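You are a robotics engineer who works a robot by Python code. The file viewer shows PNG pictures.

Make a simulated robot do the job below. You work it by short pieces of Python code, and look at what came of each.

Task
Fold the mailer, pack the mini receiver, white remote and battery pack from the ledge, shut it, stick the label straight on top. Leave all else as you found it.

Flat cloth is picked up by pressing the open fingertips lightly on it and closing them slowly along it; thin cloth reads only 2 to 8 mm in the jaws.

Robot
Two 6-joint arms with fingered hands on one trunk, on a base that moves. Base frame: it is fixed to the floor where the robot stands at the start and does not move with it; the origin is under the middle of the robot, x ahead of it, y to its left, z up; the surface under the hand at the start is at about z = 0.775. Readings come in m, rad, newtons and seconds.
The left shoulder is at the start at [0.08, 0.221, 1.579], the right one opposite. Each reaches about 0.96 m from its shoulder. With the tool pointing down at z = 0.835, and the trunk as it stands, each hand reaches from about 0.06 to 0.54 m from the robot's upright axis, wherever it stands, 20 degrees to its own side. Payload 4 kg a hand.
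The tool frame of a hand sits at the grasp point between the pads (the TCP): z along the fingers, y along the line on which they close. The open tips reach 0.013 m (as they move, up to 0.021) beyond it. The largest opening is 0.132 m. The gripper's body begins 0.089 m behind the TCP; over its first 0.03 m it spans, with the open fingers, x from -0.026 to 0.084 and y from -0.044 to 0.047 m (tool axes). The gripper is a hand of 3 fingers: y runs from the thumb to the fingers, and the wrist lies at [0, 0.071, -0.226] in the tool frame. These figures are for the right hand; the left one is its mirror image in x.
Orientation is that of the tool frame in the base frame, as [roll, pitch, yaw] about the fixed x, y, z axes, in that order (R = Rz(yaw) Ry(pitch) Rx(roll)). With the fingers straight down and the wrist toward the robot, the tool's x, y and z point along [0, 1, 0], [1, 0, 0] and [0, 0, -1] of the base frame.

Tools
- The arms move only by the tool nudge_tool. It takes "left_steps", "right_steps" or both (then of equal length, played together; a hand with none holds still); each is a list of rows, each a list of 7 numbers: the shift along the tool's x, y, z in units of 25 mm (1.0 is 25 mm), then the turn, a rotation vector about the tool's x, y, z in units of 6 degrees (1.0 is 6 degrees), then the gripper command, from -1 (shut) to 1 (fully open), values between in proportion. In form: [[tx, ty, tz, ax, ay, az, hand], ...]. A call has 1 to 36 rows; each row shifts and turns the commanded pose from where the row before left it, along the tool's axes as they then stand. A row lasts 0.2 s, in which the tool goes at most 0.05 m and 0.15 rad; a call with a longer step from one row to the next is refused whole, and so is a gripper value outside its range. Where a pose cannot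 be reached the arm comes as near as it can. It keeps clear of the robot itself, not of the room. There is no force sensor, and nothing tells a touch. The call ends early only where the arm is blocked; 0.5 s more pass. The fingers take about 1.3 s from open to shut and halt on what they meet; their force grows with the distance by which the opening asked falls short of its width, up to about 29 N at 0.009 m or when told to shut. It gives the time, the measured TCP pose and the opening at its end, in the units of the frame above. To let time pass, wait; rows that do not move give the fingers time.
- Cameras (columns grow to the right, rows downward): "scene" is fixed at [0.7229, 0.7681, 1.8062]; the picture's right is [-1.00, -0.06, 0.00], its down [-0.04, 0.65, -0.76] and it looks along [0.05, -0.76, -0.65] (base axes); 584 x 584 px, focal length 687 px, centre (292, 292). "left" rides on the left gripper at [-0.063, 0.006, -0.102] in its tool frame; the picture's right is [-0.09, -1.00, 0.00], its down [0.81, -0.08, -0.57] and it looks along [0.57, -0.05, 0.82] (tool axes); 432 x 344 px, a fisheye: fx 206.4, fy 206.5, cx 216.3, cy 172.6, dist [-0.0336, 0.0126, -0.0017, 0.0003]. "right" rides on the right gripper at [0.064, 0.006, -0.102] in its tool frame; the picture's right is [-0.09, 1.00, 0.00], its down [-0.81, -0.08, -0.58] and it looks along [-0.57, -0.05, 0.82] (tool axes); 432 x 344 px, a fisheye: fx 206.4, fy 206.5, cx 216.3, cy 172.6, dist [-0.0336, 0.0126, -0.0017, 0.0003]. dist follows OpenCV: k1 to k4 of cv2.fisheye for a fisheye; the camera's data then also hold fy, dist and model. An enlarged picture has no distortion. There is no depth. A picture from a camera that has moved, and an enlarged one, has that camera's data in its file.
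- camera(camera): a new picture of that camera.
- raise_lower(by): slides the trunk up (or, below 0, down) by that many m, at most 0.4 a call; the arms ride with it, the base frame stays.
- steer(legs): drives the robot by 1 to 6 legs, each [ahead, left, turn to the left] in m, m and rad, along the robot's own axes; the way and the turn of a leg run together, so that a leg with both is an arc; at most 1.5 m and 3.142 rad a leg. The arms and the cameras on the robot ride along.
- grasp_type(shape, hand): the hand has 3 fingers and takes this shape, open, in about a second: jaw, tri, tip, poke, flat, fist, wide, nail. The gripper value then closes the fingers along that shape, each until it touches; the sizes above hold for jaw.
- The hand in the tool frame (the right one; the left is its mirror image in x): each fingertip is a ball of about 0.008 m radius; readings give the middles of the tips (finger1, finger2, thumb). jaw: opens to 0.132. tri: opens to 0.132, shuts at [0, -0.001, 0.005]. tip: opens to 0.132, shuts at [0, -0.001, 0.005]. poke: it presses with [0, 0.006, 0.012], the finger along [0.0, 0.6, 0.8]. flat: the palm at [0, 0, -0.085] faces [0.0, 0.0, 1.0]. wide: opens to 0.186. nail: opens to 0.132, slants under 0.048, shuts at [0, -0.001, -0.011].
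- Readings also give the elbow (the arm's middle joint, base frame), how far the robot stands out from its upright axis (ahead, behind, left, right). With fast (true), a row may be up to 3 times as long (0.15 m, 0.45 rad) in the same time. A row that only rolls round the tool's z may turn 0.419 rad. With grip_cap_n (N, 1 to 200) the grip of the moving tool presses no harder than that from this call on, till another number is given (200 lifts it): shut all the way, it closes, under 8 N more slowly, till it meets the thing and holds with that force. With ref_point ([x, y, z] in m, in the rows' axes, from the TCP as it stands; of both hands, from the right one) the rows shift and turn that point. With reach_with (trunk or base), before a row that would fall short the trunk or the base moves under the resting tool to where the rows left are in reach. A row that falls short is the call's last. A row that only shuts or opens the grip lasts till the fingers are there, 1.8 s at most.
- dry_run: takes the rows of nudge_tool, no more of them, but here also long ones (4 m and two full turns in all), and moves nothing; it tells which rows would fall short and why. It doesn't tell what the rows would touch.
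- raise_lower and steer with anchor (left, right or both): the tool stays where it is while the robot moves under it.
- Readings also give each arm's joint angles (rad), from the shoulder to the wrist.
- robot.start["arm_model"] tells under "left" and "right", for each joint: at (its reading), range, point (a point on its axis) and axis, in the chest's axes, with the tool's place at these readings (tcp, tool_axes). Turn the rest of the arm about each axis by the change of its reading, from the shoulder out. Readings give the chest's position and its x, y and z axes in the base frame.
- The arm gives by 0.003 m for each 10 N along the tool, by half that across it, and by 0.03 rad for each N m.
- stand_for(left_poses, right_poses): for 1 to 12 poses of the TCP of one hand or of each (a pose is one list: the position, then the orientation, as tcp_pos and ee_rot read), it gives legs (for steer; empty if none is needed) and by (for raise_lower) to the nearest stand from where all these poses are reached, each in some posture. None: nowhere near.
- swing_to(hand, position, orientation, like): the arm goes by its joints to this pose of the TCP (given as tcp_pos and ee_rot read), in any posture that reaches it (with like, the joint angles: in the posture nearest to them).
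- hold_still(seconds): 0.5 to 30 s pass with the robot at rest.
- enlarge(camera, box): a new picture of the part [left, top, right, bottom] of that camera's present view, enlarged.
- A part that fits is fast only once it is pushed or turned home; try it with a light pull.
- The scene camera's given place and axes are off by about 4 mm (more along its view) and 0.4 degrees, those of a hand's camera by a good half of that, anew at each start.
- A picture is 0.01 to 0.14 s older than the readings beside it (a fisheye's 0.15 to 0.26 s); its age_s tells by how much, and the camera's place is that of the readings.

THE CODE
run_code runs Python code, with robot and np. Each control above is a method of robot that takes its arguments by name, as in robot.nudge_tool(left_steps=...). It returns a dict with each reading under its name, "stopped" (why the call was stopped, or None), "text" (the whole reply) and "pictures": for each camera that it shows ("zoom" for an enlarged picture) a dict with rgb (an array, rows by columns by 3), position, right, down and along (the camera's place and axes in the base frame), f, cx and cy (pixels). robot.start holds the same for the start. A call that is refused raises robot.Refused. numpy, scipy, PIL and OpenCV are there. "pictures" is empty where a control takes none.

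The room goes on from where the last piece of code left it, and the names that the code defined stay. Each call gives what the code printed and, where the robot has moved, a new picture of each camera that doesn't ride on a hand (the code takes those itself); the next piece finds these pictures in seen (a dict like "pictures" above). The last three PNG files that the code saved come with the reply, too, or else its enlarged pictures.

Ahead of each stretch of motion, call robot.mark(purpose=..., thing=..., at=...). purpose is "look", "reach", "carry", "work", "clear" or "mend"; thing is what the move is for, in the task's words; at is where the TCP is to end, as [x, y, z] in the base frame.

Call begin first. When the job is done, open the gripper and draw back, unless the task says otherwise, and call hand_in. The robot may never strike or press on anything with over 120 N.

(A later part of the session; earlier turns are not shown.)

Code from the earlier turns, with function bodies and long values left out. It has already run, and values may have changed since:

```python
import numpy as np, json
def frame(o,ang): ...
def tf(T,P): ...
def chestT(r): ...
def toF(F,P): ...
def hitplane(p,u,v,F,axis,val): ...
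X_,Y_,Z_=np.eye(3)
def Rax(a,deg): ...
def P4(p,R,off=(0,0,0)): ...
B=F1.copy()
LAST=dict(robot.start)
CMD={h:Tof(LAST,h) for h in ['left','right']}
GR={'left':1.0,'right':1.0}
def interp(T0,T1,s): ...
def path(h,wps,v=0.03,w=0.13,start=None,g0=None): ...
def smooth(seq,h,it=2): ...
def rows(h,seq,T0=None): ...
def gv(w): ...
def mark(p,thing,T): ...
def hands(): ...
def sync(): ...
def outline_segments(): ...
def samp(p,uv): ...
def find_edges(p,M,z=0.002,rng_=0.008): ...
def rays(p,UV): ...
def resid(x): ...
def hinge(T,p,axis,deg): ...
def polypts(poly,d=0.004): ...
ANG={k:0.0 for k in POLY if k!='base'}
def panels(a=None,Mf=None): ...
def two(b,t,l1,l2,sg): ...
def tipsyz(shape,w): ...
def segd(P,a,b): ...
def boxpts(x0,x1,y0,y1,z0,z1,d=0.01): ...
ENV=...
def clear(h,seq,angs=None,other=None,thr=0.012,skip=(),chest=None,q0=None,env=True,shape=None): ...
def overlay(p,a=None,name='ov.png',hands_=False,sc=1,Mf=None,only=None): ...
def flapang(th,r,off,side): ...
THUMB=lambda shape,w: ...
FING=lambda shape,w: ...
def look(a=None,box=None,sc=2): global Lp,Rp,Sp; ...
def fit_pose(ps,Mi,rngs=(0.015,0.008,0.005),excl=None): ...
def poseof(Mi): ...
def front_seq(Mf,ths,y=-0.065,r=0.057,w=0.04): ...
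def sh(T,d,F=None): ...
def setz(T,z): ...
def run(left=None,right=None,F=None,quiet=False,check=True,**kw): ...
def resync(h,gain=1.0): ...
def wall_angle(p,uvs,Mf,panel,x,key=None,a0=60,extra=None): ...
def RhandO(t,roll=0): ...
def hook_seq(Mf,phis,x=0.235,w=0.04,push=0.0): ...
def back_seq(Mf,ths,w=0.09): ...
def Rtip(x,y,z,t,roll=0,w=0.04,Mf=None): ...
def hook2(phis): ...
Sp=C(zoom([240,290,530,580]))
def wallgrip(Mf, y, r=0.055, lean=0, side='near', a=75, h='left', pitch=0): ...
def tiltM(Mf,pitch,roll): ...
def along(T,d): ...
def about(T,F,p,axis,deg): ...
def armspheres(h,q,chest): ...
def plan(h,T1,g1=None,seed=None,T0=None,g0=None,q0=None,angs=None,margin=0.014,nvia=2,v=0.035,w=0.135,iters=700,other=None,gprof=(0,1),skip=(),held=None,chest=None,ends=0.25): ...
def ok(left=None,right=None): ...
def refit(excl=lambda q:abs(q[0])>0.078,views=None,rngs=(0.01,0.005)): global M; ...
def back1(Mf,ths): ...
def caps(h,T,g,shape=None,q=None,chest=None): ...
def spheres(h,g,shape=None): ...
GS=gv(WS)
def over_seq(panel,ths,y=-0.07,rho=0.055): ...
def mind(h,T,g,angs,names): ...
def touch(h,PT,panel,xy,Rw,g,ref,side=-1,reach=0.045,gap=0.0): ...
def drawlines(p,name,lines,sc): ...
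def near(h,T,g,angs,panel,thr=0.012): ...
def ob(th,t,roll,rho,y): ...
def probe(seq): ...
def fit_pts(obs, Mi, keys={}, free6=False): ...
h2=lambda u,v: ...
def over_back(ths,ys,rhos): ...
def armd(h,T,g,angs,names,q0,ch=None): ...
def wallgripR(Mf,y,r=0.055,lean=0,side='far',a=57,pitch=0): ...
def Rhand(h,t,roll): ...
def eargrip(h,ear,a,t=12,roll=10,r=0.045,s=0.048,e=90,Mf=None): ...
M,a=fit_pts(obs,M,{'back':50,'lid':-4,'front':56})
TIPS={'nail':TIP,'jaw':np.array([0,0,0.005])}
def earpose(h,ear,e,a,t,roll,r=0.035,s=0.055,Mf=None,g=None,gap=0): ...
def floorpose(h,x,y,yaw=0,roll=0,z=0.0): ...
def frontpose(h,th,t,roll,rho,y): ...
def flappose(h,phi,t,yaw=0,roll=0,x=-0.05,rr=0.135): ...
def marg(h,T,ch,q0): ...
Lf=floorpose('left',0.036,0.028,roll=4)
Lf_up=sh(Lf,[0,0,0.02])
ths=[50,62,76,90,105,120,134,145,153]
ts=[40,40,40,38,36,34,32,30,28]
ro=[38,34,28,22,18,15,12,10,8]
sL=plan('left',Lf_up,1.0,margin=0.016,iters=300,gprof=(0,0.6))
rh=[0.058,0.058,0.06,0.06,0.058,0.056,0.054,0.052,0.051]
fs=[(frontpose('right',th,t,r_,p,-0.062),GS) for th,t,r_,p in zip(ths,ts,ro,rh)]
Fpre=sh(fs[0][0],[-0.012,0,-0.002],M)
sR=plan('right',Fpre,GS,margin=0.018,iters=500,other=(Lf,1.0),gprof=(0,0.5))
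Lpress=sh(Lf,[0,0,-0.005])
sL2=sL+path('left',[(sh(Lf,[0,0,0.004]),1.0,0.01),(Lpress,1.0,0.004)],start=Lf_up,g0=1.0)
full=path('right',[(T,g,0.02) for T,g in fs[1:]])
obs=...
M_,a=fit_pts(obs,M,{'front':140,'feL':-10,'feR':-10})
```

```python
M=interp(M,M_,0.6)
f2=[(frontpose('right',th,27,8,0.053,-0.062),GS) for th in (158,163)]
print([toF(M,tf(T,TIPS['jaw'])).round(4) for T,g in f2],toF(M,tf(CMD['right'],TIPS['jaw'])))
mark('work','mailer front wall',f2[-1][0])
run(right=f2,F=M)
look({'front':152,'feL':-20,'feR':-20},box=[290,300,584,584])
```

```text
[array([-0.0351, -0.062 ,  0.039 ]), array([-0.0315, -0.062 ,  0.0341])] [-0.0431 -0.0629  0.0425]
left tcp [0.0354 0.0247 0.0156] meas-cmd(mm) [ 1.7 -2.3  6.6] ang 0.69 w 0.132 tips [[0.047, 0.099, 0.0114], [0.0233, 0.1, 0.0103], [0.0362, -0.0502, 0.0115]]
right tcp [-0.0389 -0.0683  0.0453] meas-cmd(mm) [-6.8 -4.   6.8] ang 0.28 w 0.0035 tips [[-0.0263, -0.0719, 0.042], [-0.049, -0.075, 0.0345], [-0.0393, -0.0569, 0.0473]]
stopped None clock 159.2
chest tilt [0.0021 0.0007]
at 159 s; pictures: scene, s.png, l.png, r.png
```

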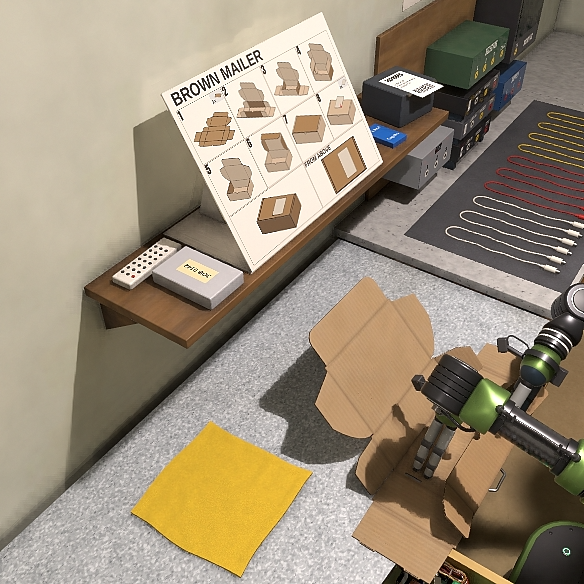

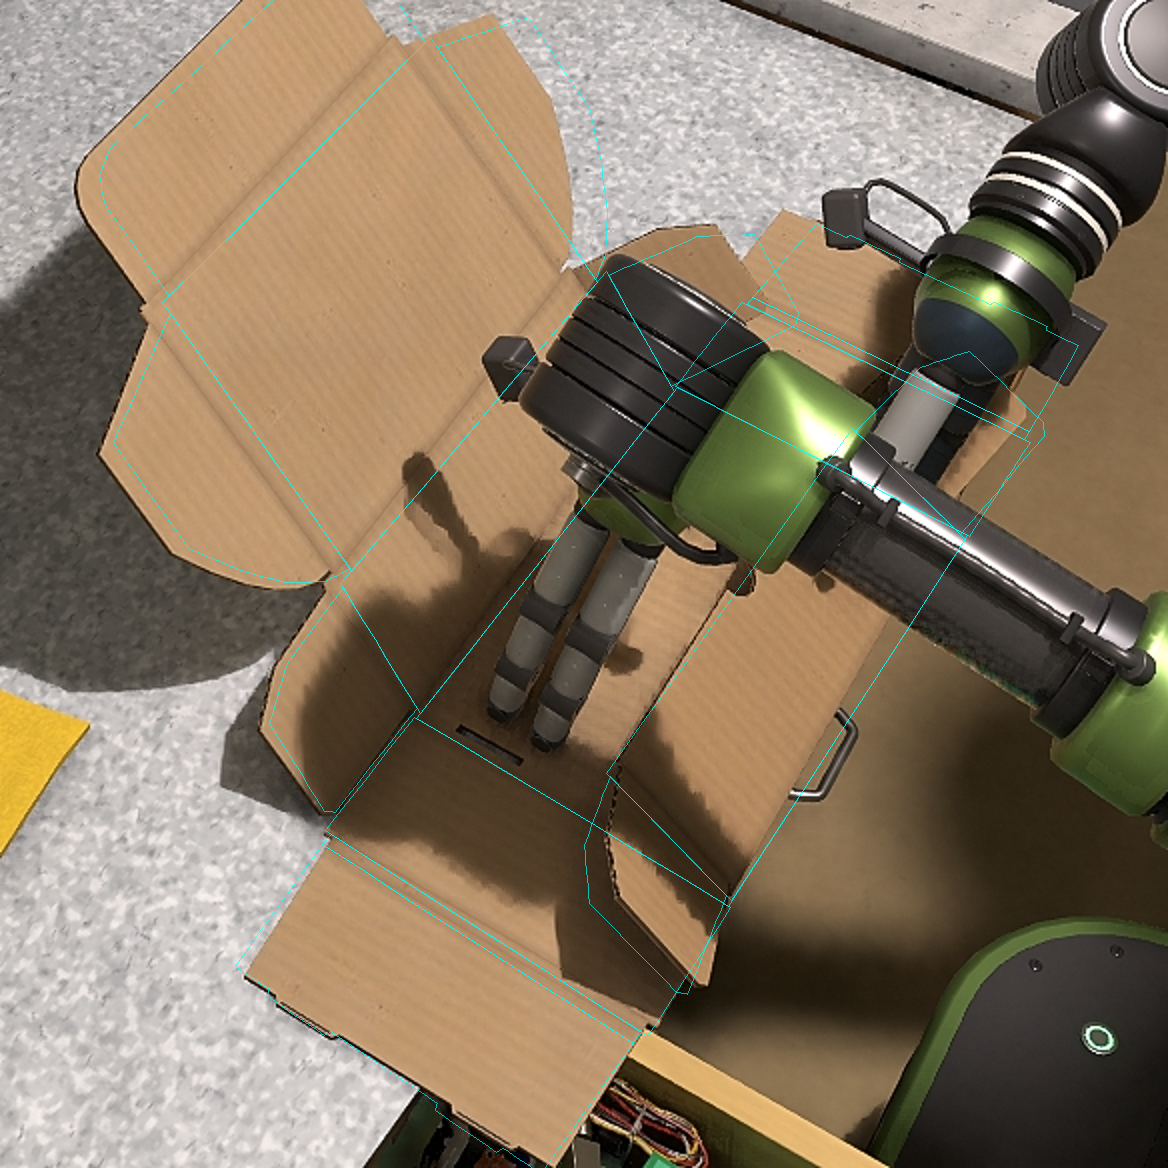

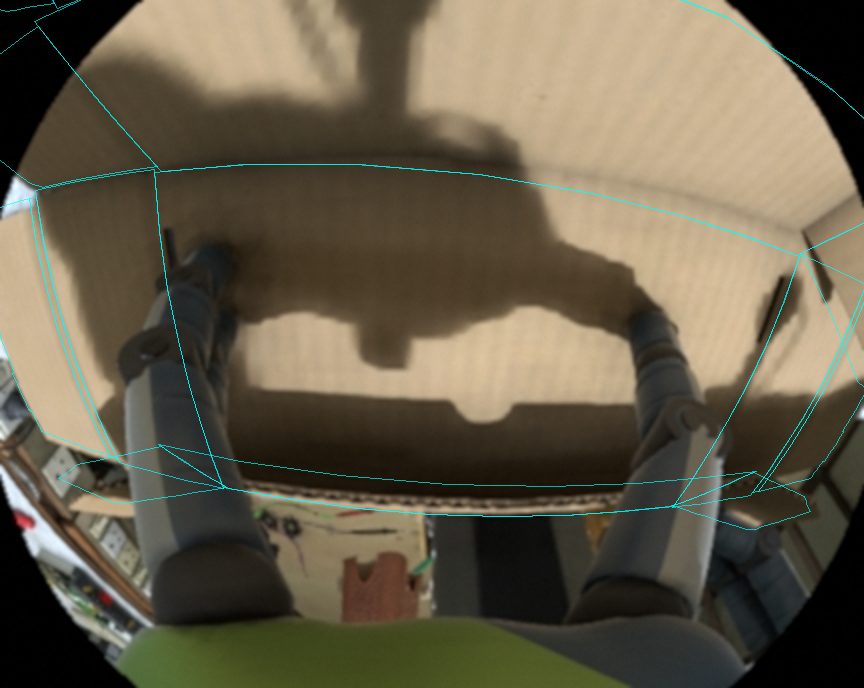

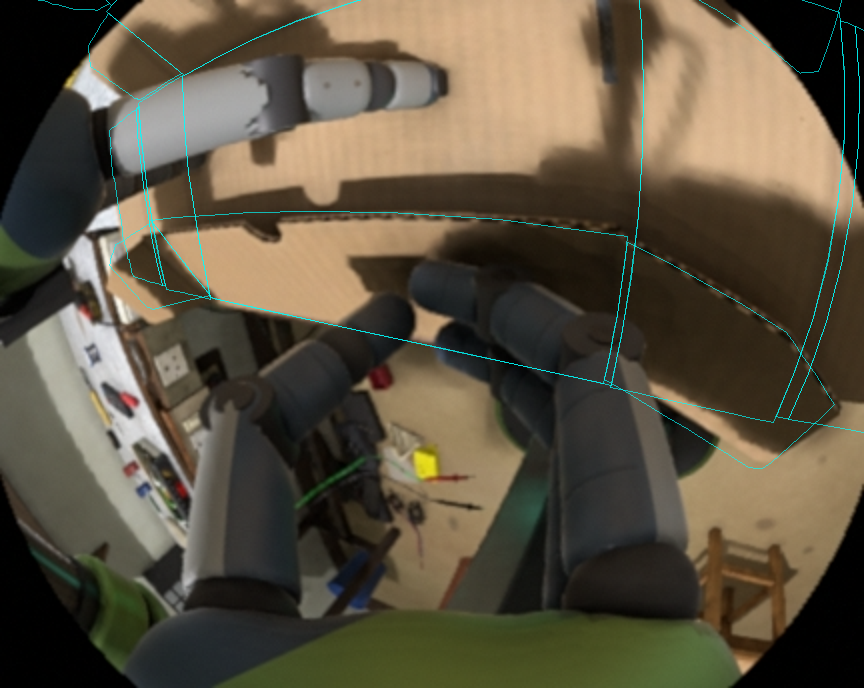

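```python
obs=[(Rp,'base',(0.025,-0.117),h2(610,80)),(Lp,'base',(0.055,-0.117),h2(783,276)),(Lp,'base',(0.025,-0.117),h2(761,342)),(Lp,'base',(0.055,0.117),h2(168,229)),(Lp,'back',(0.1495,-0.1215),h2(805,231)),(Sp,'base',(0.055,0.117),h2(461,728)),(Sp,'base',(0.025,0.117),h2(525,763)),(Sp,'inR',(0.072,-0.275),h2(787,214))]
M,a=fit_pts(obs,M,{'back':50});ANG.update(a);ANG.update(front=69,feL=-13,feR=-13)
w_th=[125,100,78];ws=[(frontpose('right',th,t,r_,p,y),GS) for th,t,r_,p,y in zip(w_th,[32,38,44],[12,20,26],[0.053,0.052,0.048],[-0.068,-0.082,-0.11])]
es=[8,38,68,95,118,134];as_=[72,73,72,70,67,65]
es_=[(earpose('right','feR',e,a,t,ro_,r=r_,s=s_),GS) for e,a,t,ro_,r_,s_ in zip(es,as_,[50,54,54,50,46,42],[22,12,2,-6,-12,-16],[0.04,0.034,0.032,0.03,0.028,0.028],[0.05,0.052,0.052,0.052,0.05,0.05])]
sq=ws+es_;an=[{'front':t,'feR':-5} for t in w_th]+[{'front':a,'feR':e} for e,a in zip(es,as_)]
for (T,g),a in zip(sq,an):
    print(a,toF(M,tf(T,TIPS['jaw'])).round(3),{k:round(v*1000) for k,v in mind('right',T,g,a,['front','feR','beR','outR','inR','base']).items()},[(n[0],n[2]) for n in near('right',T,g,a,'feR',0.003)])
Q=clear('right',sq,an,other=(CMD['left'],GR['left']),thr=0.015);full=path('right',[(T,g,0.024) for T,g in sq]);print(len(full));ok(right=full)
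```

```text
res [[3.3, -1.9], [-0.8, 1.4], [-1.3, -0.2], [0.1, -0.2], [71.8, -0.0], [0.4, 1.8], [-1.4, 1.2], [0.5, -0.7]] (array([-0.1497, -0.0135, -0.0005]), np.float64(-1.33)) [0. 0. 0.] {'back': np.float64(68.2)}
{'front': 125, 'feR': -5} [-0.066 -0.068  0.058] {'front': 2, 'feR': 16, 'beR': 98, 'outR': 51, 'inR': 98, 'base': 39, 'table': 149} []
{'front': 100, 'feR': -5} [-0.092 -0.082  0.056] {'front': 2, 'feR': 5, 'beR': 113, 'outR': 45, 'inR': 85, 'base': 41, 'table': 1000} []
{'front': 78, 'feR': -5} [-0.109 -0.11   0.042] {'front': 2, 'feR': -2, 'beR': 118, 'outR': 34, 'inR': 58, 'base': 36, 'table': 1000} [('f1', [-132, -168, -8]), ('f2', [-120, -137, -8]), ('ftip', [-120, -137, -8])]
{'front': 72, 'feR': 8} [-0.102 -0.174  0.034] {'front': 36, 'feR': 2, 'beR': 108, 'outR': 20, 'inR': 22, 'base': 53, 'table': 1000} [('ftip', [-110, -180, -10]), ('nail', [-103, -172, -3])]
{'front': 73, 'feR': 38} [-0.069 -0.173  0.038] {'front': 37, 'feR': 2, 'beR': 76, 'outR': 14, 'inR': 15, 'base': 49, 'table': 55} [('nail', [-94, -181, -3]), ('nail', [-115, -164, -2])]
{'front': 72, 'feR': 68} [-0.048 -0.159  0.043] {'front': 40, 'feR': 2, 'beR': 56, 'outR': 21, 'inR': 25, 'base': 41, 'table': 24} [('nail', [-112, -173, -2])]
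{'front': 70, 'feR': 95} [-0.037 -0.136  0.046] {'front': 33, 'feR': 2, 'beR': 45, 'outR': 25, 'inR': 35, 'base': 30, 'table': 28} [('nail', [-112, -173, -3])]
{'front': 67, 'feR': 118} [-0.039 -0.114  0.046] {'front': 29, 'feR': 2, 'beR': 30, 'outR': 26, 'inR': 46, 'base': 27, 'table': 28} [('nail', [-110, -177, -2])]
{'front': 65, 'feR': 134} [-0.044 -0.1    0.046] {'front': 25, 'feR': 2, 'beR': 18, 'outR': 26, 'inR': 58, 'base': 26, 'table': 29} [('nail', [-104, -155, -3])]
right 9 rows; max err 0.0000 margins [1.43 0.56 0.53 1.25 0.19 1.16] maxstep 0.51 q_end [-0.14 -0.21  0.    1.75  1.44 -1.45  1.84]
  f1-feR -2@2; f2-feR -2@2; ftip-feR -0@2; ftip-front 1@2; nail-feR 2@6; nail-front 2@2; f2-front 2@1; ttip-feR 4@4; t2-feR 5@4; f2-outR 14@4; f2-spR 14@4
17
["right hand would fall short: row 9 (row 9: the arm would meet the robot's body; short by 0.012 m and 0.017 rad; another posture of the arm reaches the last pose; with reach_with the robot looks for a place from which the rows are in reach)"]
at 159 s; pictures: scene
```

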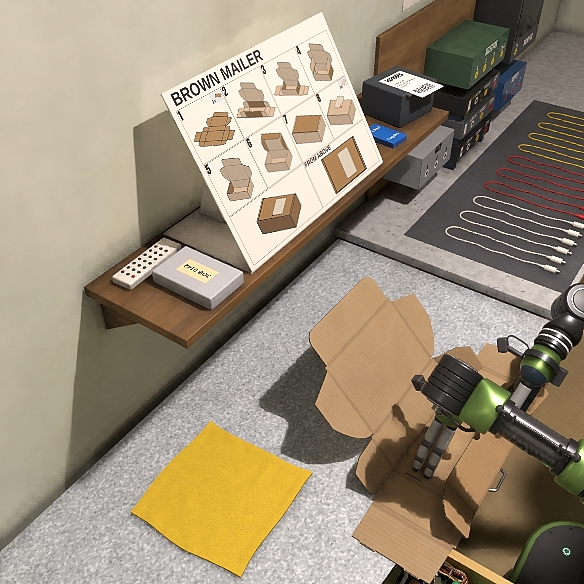

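```python
obs[4]=(Lp,'base',(0.0765,-0.1215),h2(805,231))
M,a=fit_pts(obs,M);ANG['back']=50
for t0,r0 in ((44,14),(40,14),(36,12),(40,6)):
    ws=[(frontpose('right',th,t,r_,p,y),GS) for th,t,r_,p,y in zip(w_th,[30,35,39],[11,16,18],[0.053,0.052,0.048],[-0.068,-0.082,-0.11])]
    es_=[(earpose('right','feR',e,a,t,ro_,r=r_,s=s_),GS) for e,a,t,ro_,r_,s_ in zip(es,as_,[t0,t0+4,50,49,46,42],[r0,r0-8,-2,-7,-12,-16],[0.04,0.034,0.032,0.03,0.028,0.028],[0.05,0.052,0.052,0.052,0.05,0.05])]
    sq=ws+es_;full=path('right',[(T,g,0.024) for T,g in sq])
    if ok(right=full): break
else: raise RuntimeError('no')
print(t0,r0);clear('right',sq,an,other=(CMD['left'],GR['left']),thr=0.015)
mark('work','mailer right front ear',sq[-1][0])
run(right=full,F=M)
look(an[-1],box=[290,300,584,584])
```

```text
res [[3.9, -2.5], [-0.4, 1.1], [-0.8, -0.6], [0.5, -0.5], [-1.6, 0.6], [0.5, 1.5], [-1.4, 0.8], [0.1, -1.1]] (array([-0.1494, -0.0139, -0.0005]), np.float64(-1.27)) [0. 0. 0.] {}
['every row is in reach']
44 14
right 9 rows; max err 0.0000 margins [1.41 0.58 0.5  1.31 0.27 1.16] maxstep 0.47 q_end [-0.13 -0.21  0.    1.75  1.44 -1.46  1.84]
  f1-feR -3@2; f2-feR -2@2; ftip-feR 0@2; t2-feR 1@4; ftip-front 2@2; nail-feR 2@6; nail-front 2@1; f2-front 2@1; ttip-feR 3@4; ttip-front 15@2
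left tcp [0.0304 0.0241 0.0155] meas-cmd(mm) [ 1.8 -1.9  6.5] ang 0.81 w 0.1312 tips [[0.0446, 0.098, 0.0117], [0.0209, 0.0984, 0.0102], [0.0286, -0.0507, 0.011]]
right tcp [-0.0449 -0.1054  0.0515] meas-cmd(mm) [-1.6 -2.2  2. ] ang 0.37 w 0.0056 tips [[-0.0366, -0.1087, 0.0384], [-0.0585, -0.1101, 0.0448], [-0.0439, -0.0937, 0.0561]]
stopped None clock 163.3
chest tilt [-0.0002  0.0004]
at 163 s; pictures: scene, s.png, l.png, r.png
```

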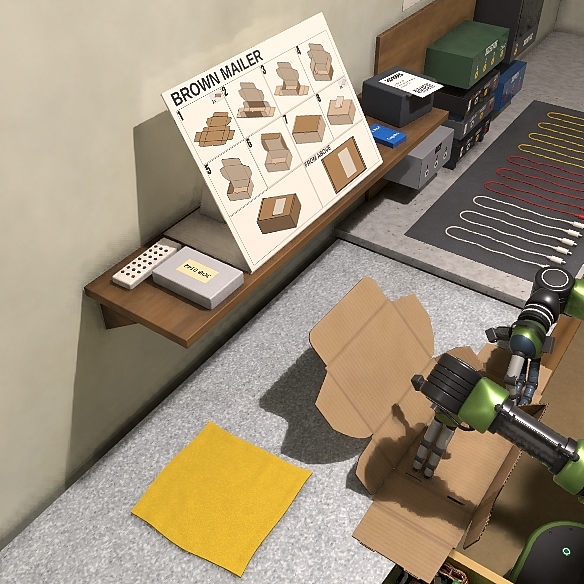

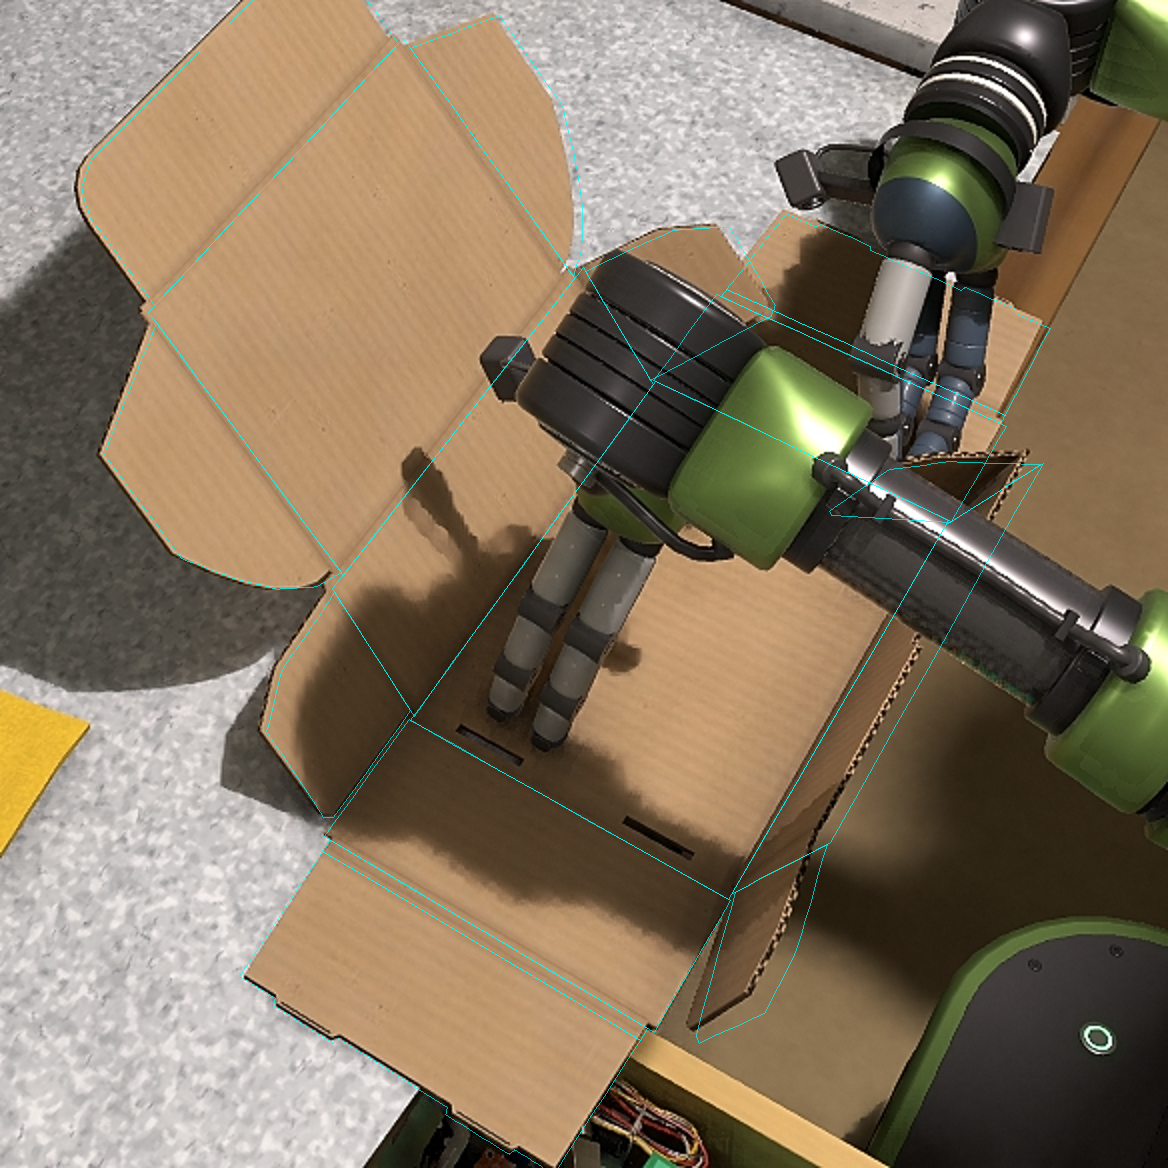

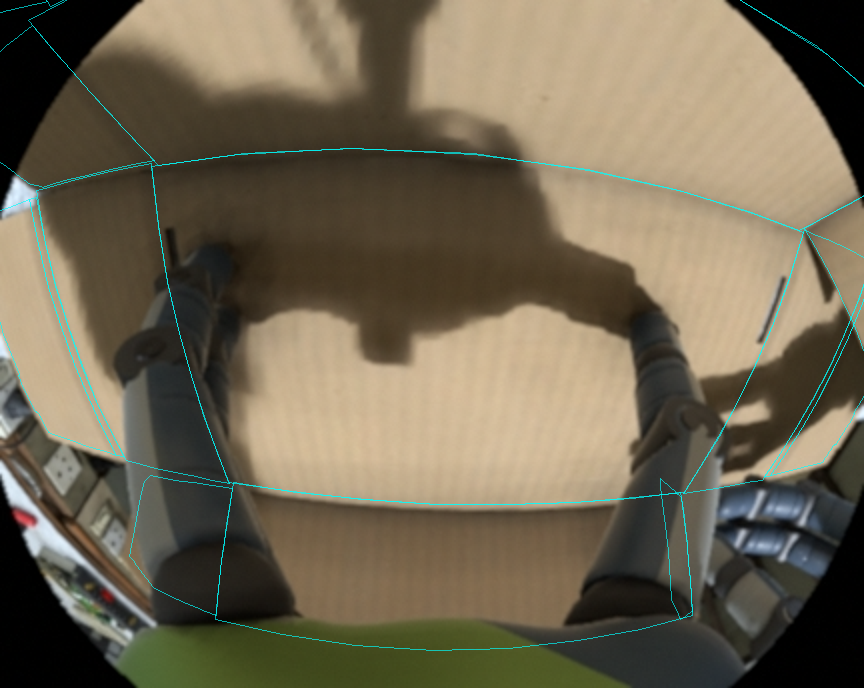

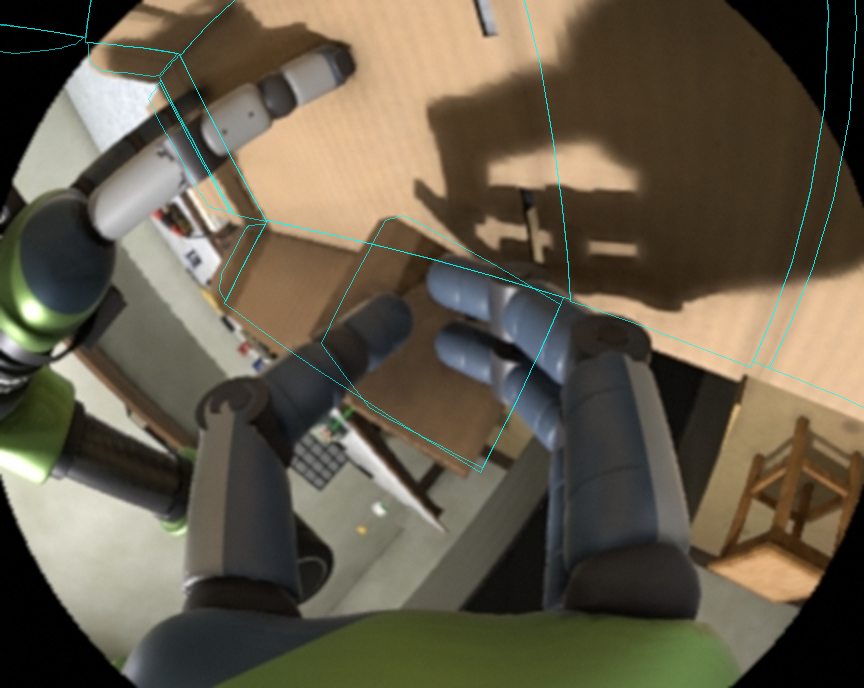

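```python
ANG.update(front=72,feR=62,feL=-15)
def chain(h,po,be,x=-0.054,yy=0.261,Mf=None):
    n='L' if h=='left' else 'R';sy=1 if h=='left' else -1
    a={'out'+n:po,'sp'+n:be/2,'in'+n:be/2};return tf(panels(a,Mf)['in'+n],[x,sy*yy,0]),a
def flapgrip(h,po,be,t,yaw=0,roll=0,x=-0.054,Mf=None,yy=0.261):
    Mf=M if Mf is None else Mf;sy=1 if h=='left' else -1;P,a=chain(h,po,be,x,yy,Mf)
    # yaw turns the hand about its own jaw axis, wrist toward the robot
    R=Mf[:3,:3]@Rhand(h,t,roll)@Rax(Y_,-sy*yaw*YS)
    return P4(P,R,[0,0,0.003])
YS=1
T=flapgrip('right',0,0,58,15);print(toF(M,tf(T,[0,0.071,-0.226])))
if toF(M,tf(T,[0,0.071,-0.226]))[0]>-0.054: YS=-1
print(YS,toF(M,tf(flapgrip('left',0,0,58,15),[0,0.071,-0.226])))
ch=chestT(LAST);qR=LAST['right_joint angles'];qL=LAST['left_joint angles']
for t in (50,56,62):
    for yaw in (8,15,25):
        T=flapgrip('right',0,0,t,yaw);Cc,Rr=spheres('right',gv(0.035));W=toF(B,tf(T,Cc));d=np.where(W[:,2]+0.003>Rr,9,-0.183-W[:,0]-Rr).min()
        print(t,yaw,marg('right',T,ch,qR),'edge gap %.0f'%(d*1000),'low %.0f'%((W[:,2]-Rr).min()*1000),robot.dry_run(right_steps=rows('right',[(T,GS)]))['text'][:110].replace('\n',' '))
for po,be,t in ((30,20,40),(60,22,14),(92,22,-8),(92,22,5)):
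    print(po,[marg('right',flapgrip('right',po,be,t,y_),ch,qR) for y_ in (-10,0,10)])
for yb in (-0.2,-0.23,-0.26):
    Mf=B@frame([-0.149,yb],0);Mf[2,3]=M[2,3]
    print(yb,'R',[marg('right',flapgrip('right',58,15,t,5,Mf=Mf),ch,qR) for t in (20,10,0)],marg('right',eargrip('right','beR',50,8,10,Mf=Mf),ch,qR),'L',[(t,y_,marg('left',flapgrip('left',0,0,t,y_,Mf=Mf),ch,qL)) for t in (50,56) for y_ in (15,25,35)])
```

```text
[-0.1133 -0.4862  0.057 ]
1 [-0.1133  0.4862  0.057 ]
50 8 0.02(J6) edge gap 6 low -33 every row is in reach right fingertips at the last pose, as now bent (base frame): [[0.287, -0.235, 0.767], [0
50 15 0.07(J6) edge gap 6 low -34 every row is in reach right fingertips at the last pose, as now bent (base frame): [[0.286, -0.236, 0.768], [0
50 25 0.13(J6) edge gap 5 low -36 right hand would fall short: row 1 (row 1: the arm would meet the robot's body; short by 0.068 m and 0.279 rad
56 8 X7 edge gap 6 low -36 right hand would fall short: row 1 (row 1: joint 5 at its end (1 is at the shoulder); short by 0.009 m and 0.0
56 15 0.02(J6) edge gap 6 low -37 every row is in reach right fingertips at the last pose, as now bent (base frame): [[0.287, -0.235, 0.767], [0
56 25 0.07(J6) edge gap 5 low -39 right hand would fall short: row 1 (row 1: the arm would meet the robot's body; short by 0.071 m and 0.297 rad
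62 8 X22 edge gap 1 low -39 right hand would fall short: row 1 (row 1: joint 5 at its end (1 is at the shoulder); short by 0.021 m and 0.0
62 15 X10 edge gap 6 low -40 right hand would fall short: row 1 (row 1: joint 5 at its end (1 is at the shoulder); short by 0.011 m and 0.0
62 25 0.02(J6) edge gap 4 low -41 every row is in reach right fingertips at the last pose, as now bent (base frame): [[0.286, -0.236, 0.767], [0
30 ['0.03(J6)', '0.12(J6)', '0.21(J6)']
60 ['0.20(J6)', '0.26(J4)', '0.19(J4)']
92 ['0.16(J6)', '0.25(J6)', '0.30(J4)']
92 ['0.28(J6)', '0.32(J4)', '0.24(J4)']
-0.2 R ['X68', 'X55', 'X39'] 0.20(J6) L [(50, 15, 'X36'), (50, 25, 'X21'), (50, 35, 'X9'), (56, 15, 'X50'), (56, 25, 'X35'), (56, 35, 'X22')]
-0.23 R ['X92', 'X80', 'X62'] 0.14(J6) L [(50, 15, 'X10'), (50, 25, '0.02(J6)'), (50, 35, '0.06(J6)'), (56, 15, 'X25'), (56, 25, 'X9'), (56, 35, '0.01(J6)')]
-0.26 R ['X114', 'X102', 'X85'] 0.09(J6) L [(50, 15, '0.06(J6)'), (50, 25, '0.12(J6)'), (50, 35, '0.18(J6)'), (56, 15, '0.01(J6)'), (56, 25, '0.07(J6)'), (56, 35, '0.12(J6)')]
at 163 s; pictures: scene
```

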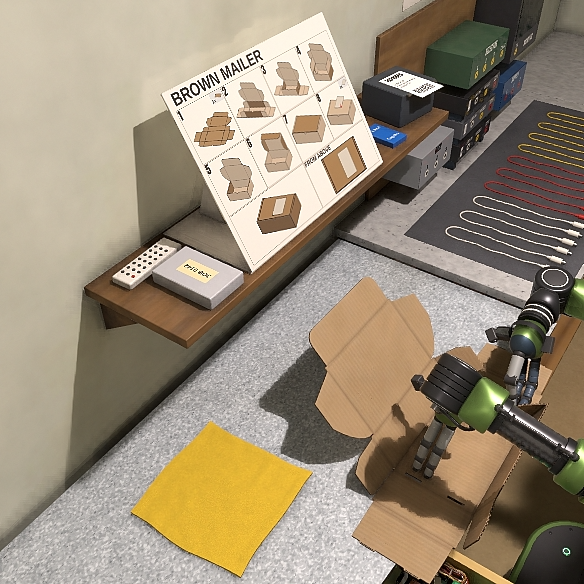

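```python
Tf=flapgrip('right',0,0,50,14)
print('cam B',toF(B,Sp['position']),[hitplane(Sp,*h2(u,v),B,2,-0.003).round(3) for u,v in ((955,275),(1055,130),(1045,300))])
Tpre=sh(Tf,[-0.006,-0.028,0.022],M)
W1=earpose('right','feR',85,72,46,-4,r=0.032,s=0.052);W2=M@P4([-0.05,-0.215,0.05],Rhand('right',46,8))
sq=path('right',[(W1,GS),(W2,gv(0.015)),(Tpre,gv(0.035))],v=0.03);sq=smooth(sq,'right',1)
clear('right',sq[3:],other=(CMD['left'],GR['left']),thr=0.015)
if ok(right=sq):
    mark('reach','mailer right side wall',Tf)
    run(right=sq,F=M);look(box=[290,300,584,584])
```

```text
cam B [-0.3397  0.8062  1.0333] [array([-0.173, -0.3  , -0.003]), array([-0.18 , -0.44 , -0.003]), array([-0.218, -0.308, -0.003])]
right 5 rows; max err 0.0150 margins [1.17 0.81 0.75 1.38 0.   1.58] maxstep 0.13 q_end [ 0.7  -0.32  0.    1.69  1.48 -2.01  1.19]
  nail-inR 2@3; ftip-inR 3@3; f2-inR 12@3
['right hand would fall short: row 8 (row 8: joint 5 at its end (1 is at the shoulder); short by 0.025 m and 0.052 rad; the last pose is in reach with the trunk moved by 0.15 m; with reach_with the robot looks for a place from which the rows are in reach)']
at 163 s; pictures: scene
```

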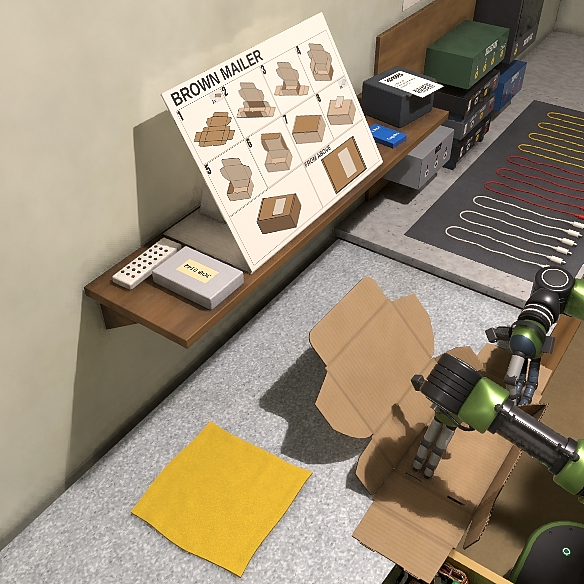

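```python
D=toF(B,ENV['drawer']);print([ (D[m].min(0).round(3),D[m].max(0).round(3)) for m in (D[:,1]<0.05,D[:,1]>=0.05)])
Tf=flapgrip('right',0,0,50,14,yy=0.255)
Tpre=sh(flapgrip('right',0,0,44,14,yy=0.255),[-0.003,-0.015,0.035],M)
print([toF(M,tf(Tpre,p)).round(3) for p in (FING('jaw',0.04),THUMB('jaw',0.04))])
W2=M@P4([-0.05,-0.215,0.055],Rhand('right',44,8))
sq=path('right',[(W1,GS),(W2,gv(0.015)),(Tpre,gv(0.04))],v=0.03);sq=smooth(sq,'right',1)
clear('right',sq[3:],other=(CMD['left'],GR['left']),thr=0.015)
if ok(right=sq):
    mark('reach','mailer right side wall',Tf)
    run(right=sq,F=M);look(box=[290,300,584,584])
```

```text
[(array([-0.205, -0.21 , -0.12 ]), array([-0.18 ,  0.045, -0.035])), (array([-0.205,  0.053, -0.12 ]), array([-0.18 ,  0.125, -0.035]))]
[array([-0.057, -0.289,  0.014]), array([-0.057, -0.248,  0.055])]
right 5 rows; max err 0.0000 margins [1.28 0.77 0.7  1.4  0.07 1.57] maxstep 0.10 q_end [ 0.59 -0.39  0.    1.84  1.43 -1.94  1.24]
  nail-inR 5@4; ftip-inR 9@4; f2-inR 14@3
['every row is in reach']
left tcp [0.0304 0.024  0.0155] meas-cmd(mm) [ 1.8 -2.   6.5] ang 0.73 w 0.1304 tips [[0.0447, 0.0978, 0.0116], [0.0209, 0.0983, 0.0101], [0.0285, -0.0508, 0.011]]
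right tcp [-0.0614 -0.2743  0.0377] meas-cmd(mm) [-3.6 -2.3  0.6] ang 0.08 w 0.039 tips [[-0.0482, -0.2924, 0.0156], [-0.071, -0.2879, 0.0112], [-0.06, -0.2505, 0.055]]
stopped None clock 165.6
chest tilt [0.     0.0003]
at 166 s; pictures: scene, s.png, l.png, r.png
```

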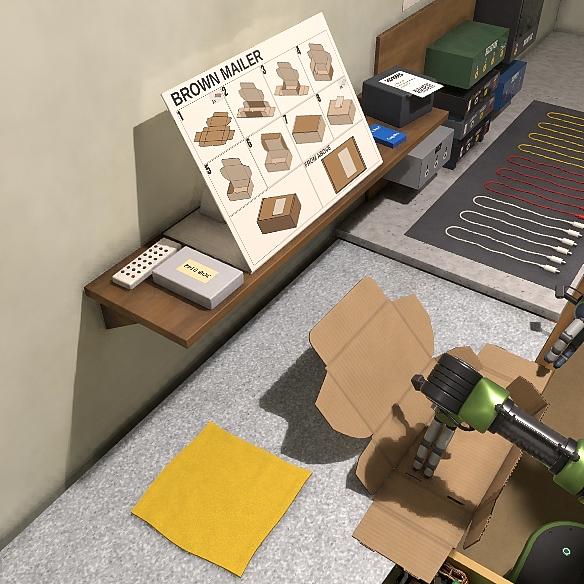

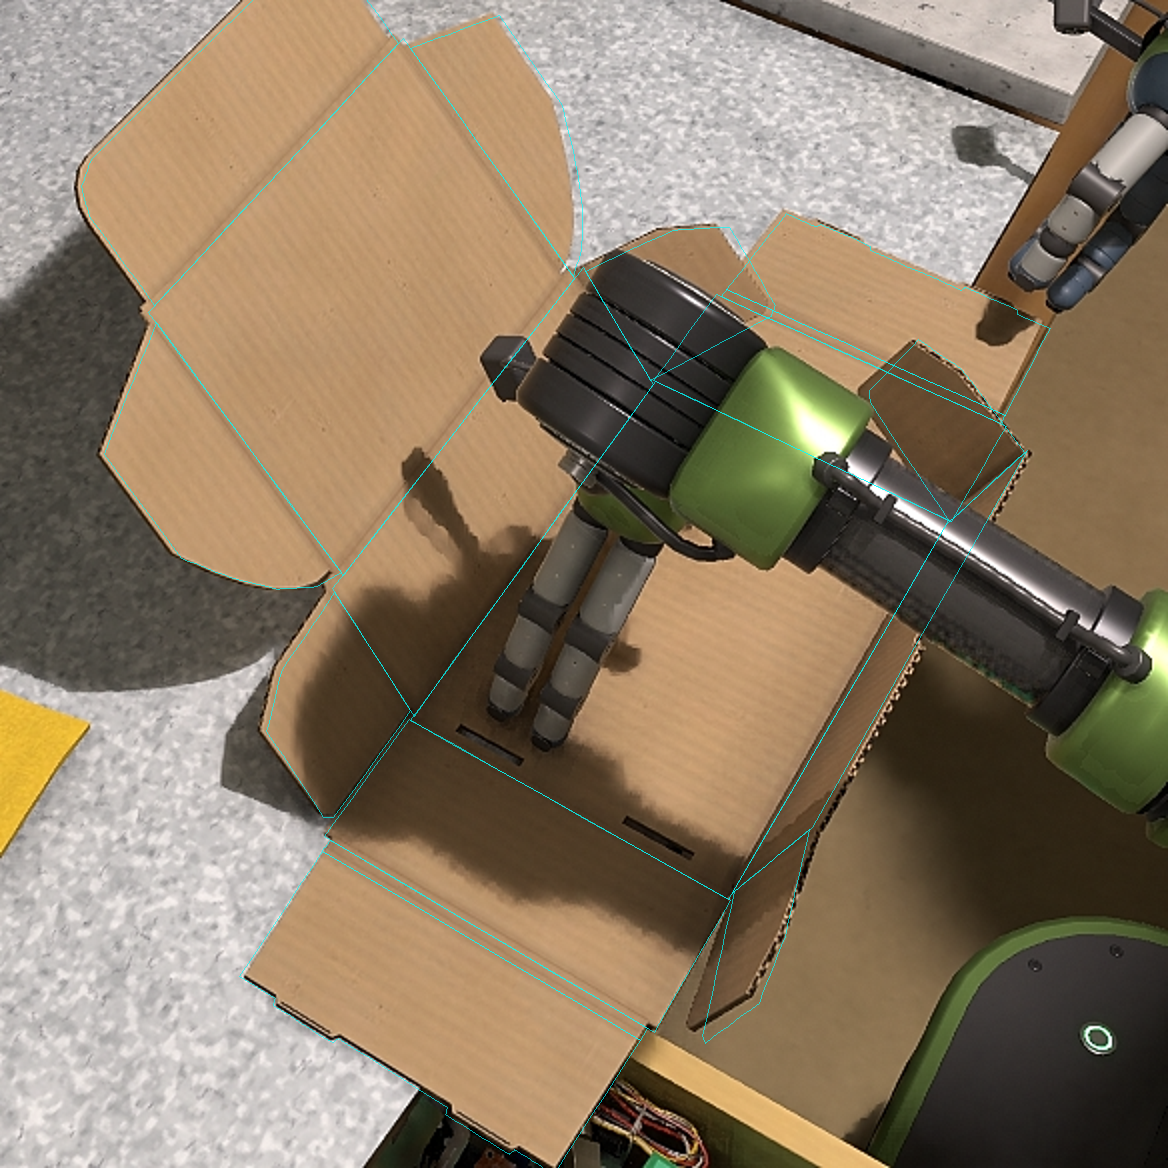

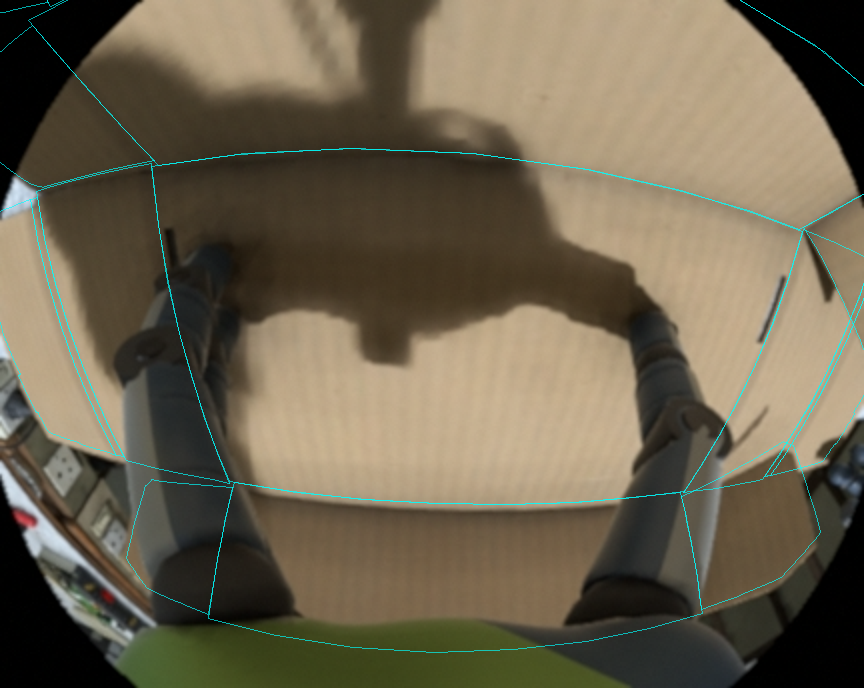

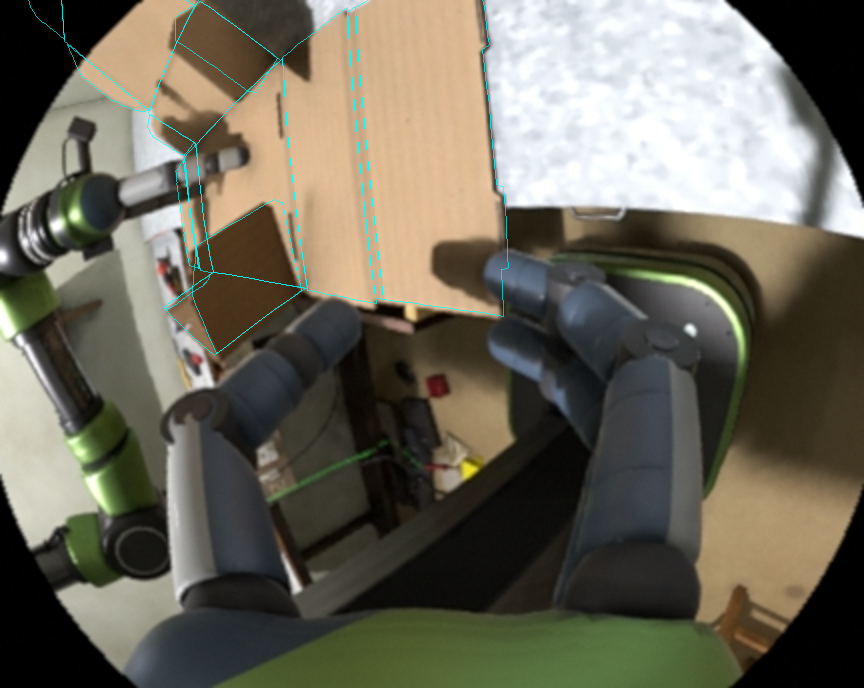

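```python
ANG.update(front=73,feR=62)
Tf=flapgrip('right',0,0,50,14,yy=0.255,x=-0.056)
Ta=sh(flapgrip('right',0,0,46,14,yy=0.255,x=-0.056),[-0.001,-0.014,0.002],M)
Tb_=flapgrip('right',9,14,48,12,yy=0.255,x=-0.055)
sq=path('right',[(Ta,gv(0.04),0.012),(Tf,gv(0.036),0.008),(Tb_,gv(0.012),0.012)])+[(Tb_,-1)]
print([toF(M,tf(T,FING('jaw',(g+1)*0.066))).round(3).tolist() for T,g in sq])
if ok(right=sq):
    run(right=sq,F=M,grip_cap_n=10);look(chain('right',9,14)[1],box=[290,300,584,584])
```

```text
[[-0.057, -0.288, 0.003], [-0.057, -0.288, -0.008], [-0.057, -0.287, -0.019], [-0.056, -0.279, -0.02], [-0.056, -0.27, -0.021], [-0.055, -0.266, -0.007], [-0.055, -0.262, 0.007], [-0.055, -0.258, 0.021], [-0.055, -0.254, 0.026]]
['every row is in reach']
left tcp [0.0303 0.0243 0.0158] meas-cmd(mm) [ 1.7 -1.7  6.8] ang 0.45 w 0.1314 tips [[0.0448, 0.0981, 0.0116], [0.0211, 0.0986, 0.0101], [0.0284, -0.0501, 0.0099]]
right tcp [-0.0587 -0.2524  0.0364] meas-cmd(mm) [-3.1 -0.3  1.4] ang 0.43 w 0.0091 tips [[-0.0454, -0.2596, 0.0267], [-0.07, -0.2543, 0.026], [-0.0577, -0.2472, 0.041]]
stopped None clock 168.9
chest tilt [0.0001 0.0003]
at 169 s; pictures: scene, s.png, l.png, r.png
```

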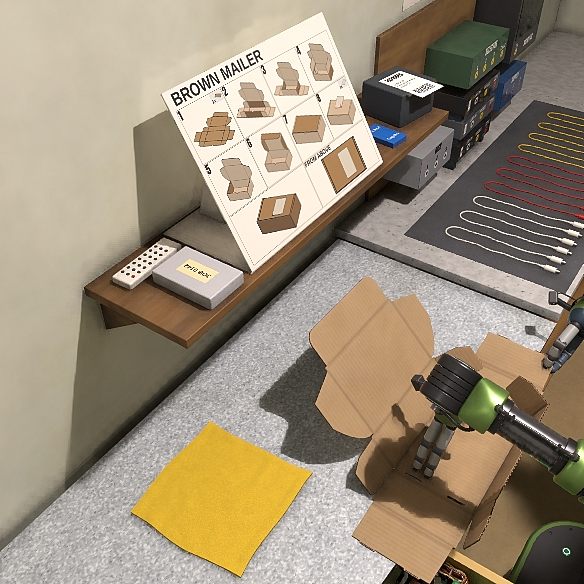

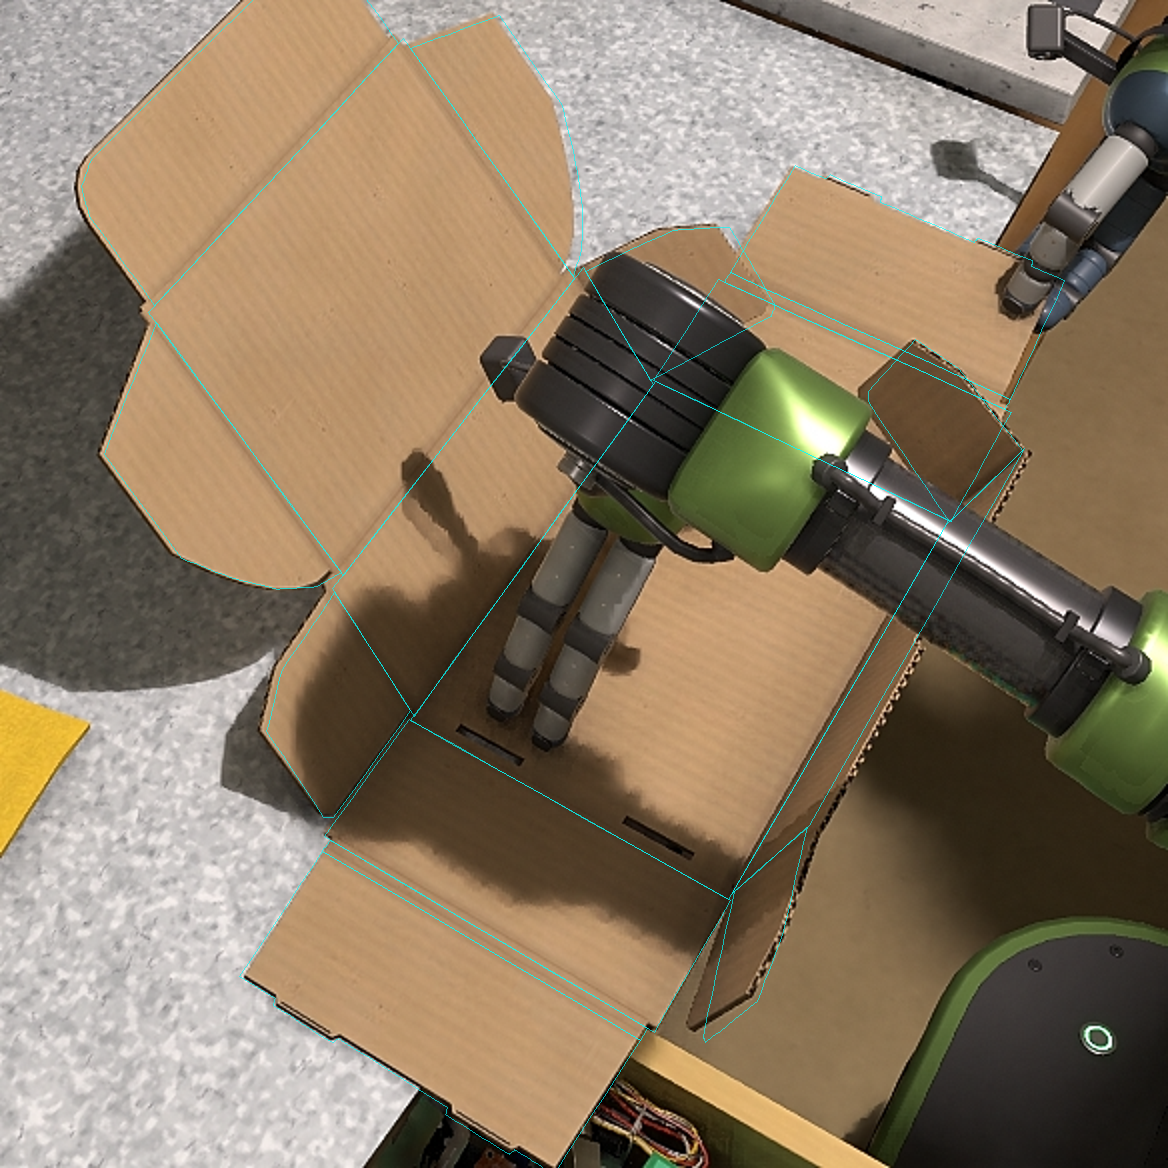

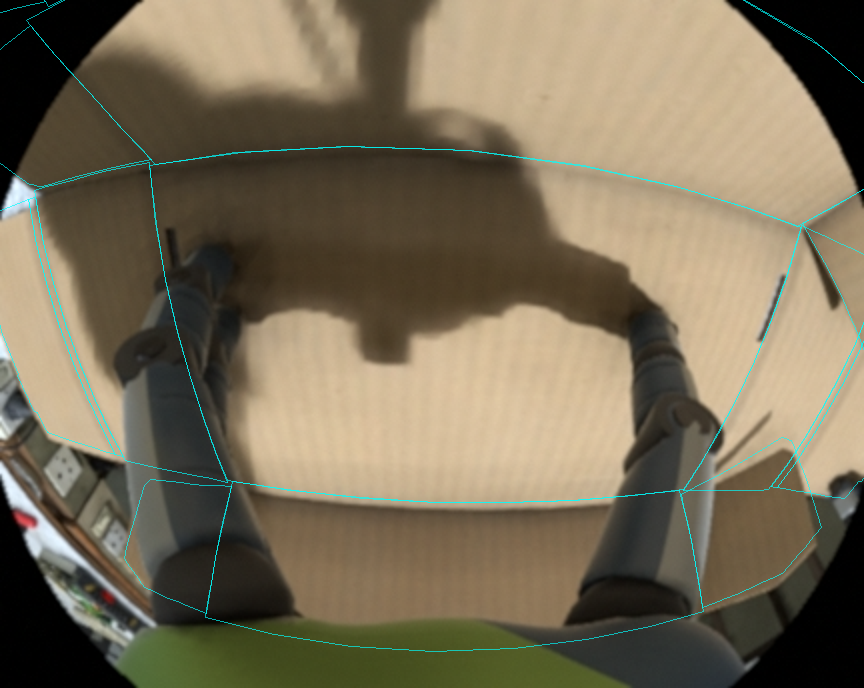

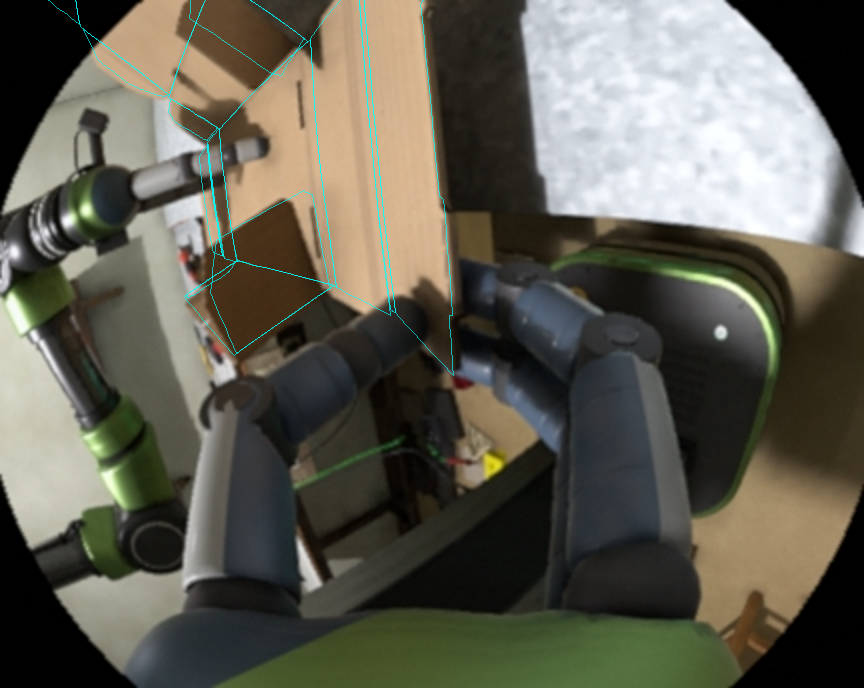

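```python
A1=[(17,18,47),(27,20,41),(38,22,31),(49,22,22),(60,22,13)];A2=[(71,22,4),(82,22,-4),(92,22,-11)]
mk=lambda A:[(flapgrip('right',po,be,t,12,yy=0.255,x=-0.055),-1) for po,be,t in A]
s1=path('right',mk(A1));s2=path('right',mk(A2),start=s1[-1][0])
clear('right',mk(A1+A2),[chain('right',a[0],a[1])[1] for a in A1+A2],other=(CMD['left'],GR['left']),thr=0.02,skip=('inR',))
if ok(right=s1+s2):
    mark('work','mailer right side wall',s2[-1][0])
    run(right=s1,F=M);look({**chain('right',60,22)[1],'beR':68,'feR':80},box=[290,300,584,584])
```

```text
right 8 rows; max err 0.0000 margins [1.05 0.68 0.18 1.37 0.13 0.62] maxstep 0.26 q_end [-0.82 -0.12  0.    2.25  0.21 -1.63  2.38]
  
["right hand would fall short: row 2, 3, 4, 5, 6, 7, 8, 9, 10, 11, 12, 13 (row 2: the arm would meet the robot's body; short by 0.021 m and 0.087 rad; another posture of the arm reaches the last pose; with reach_with the robot looks for a place from which the rows are in reach)"]
at 169 s; pictures: scene
```

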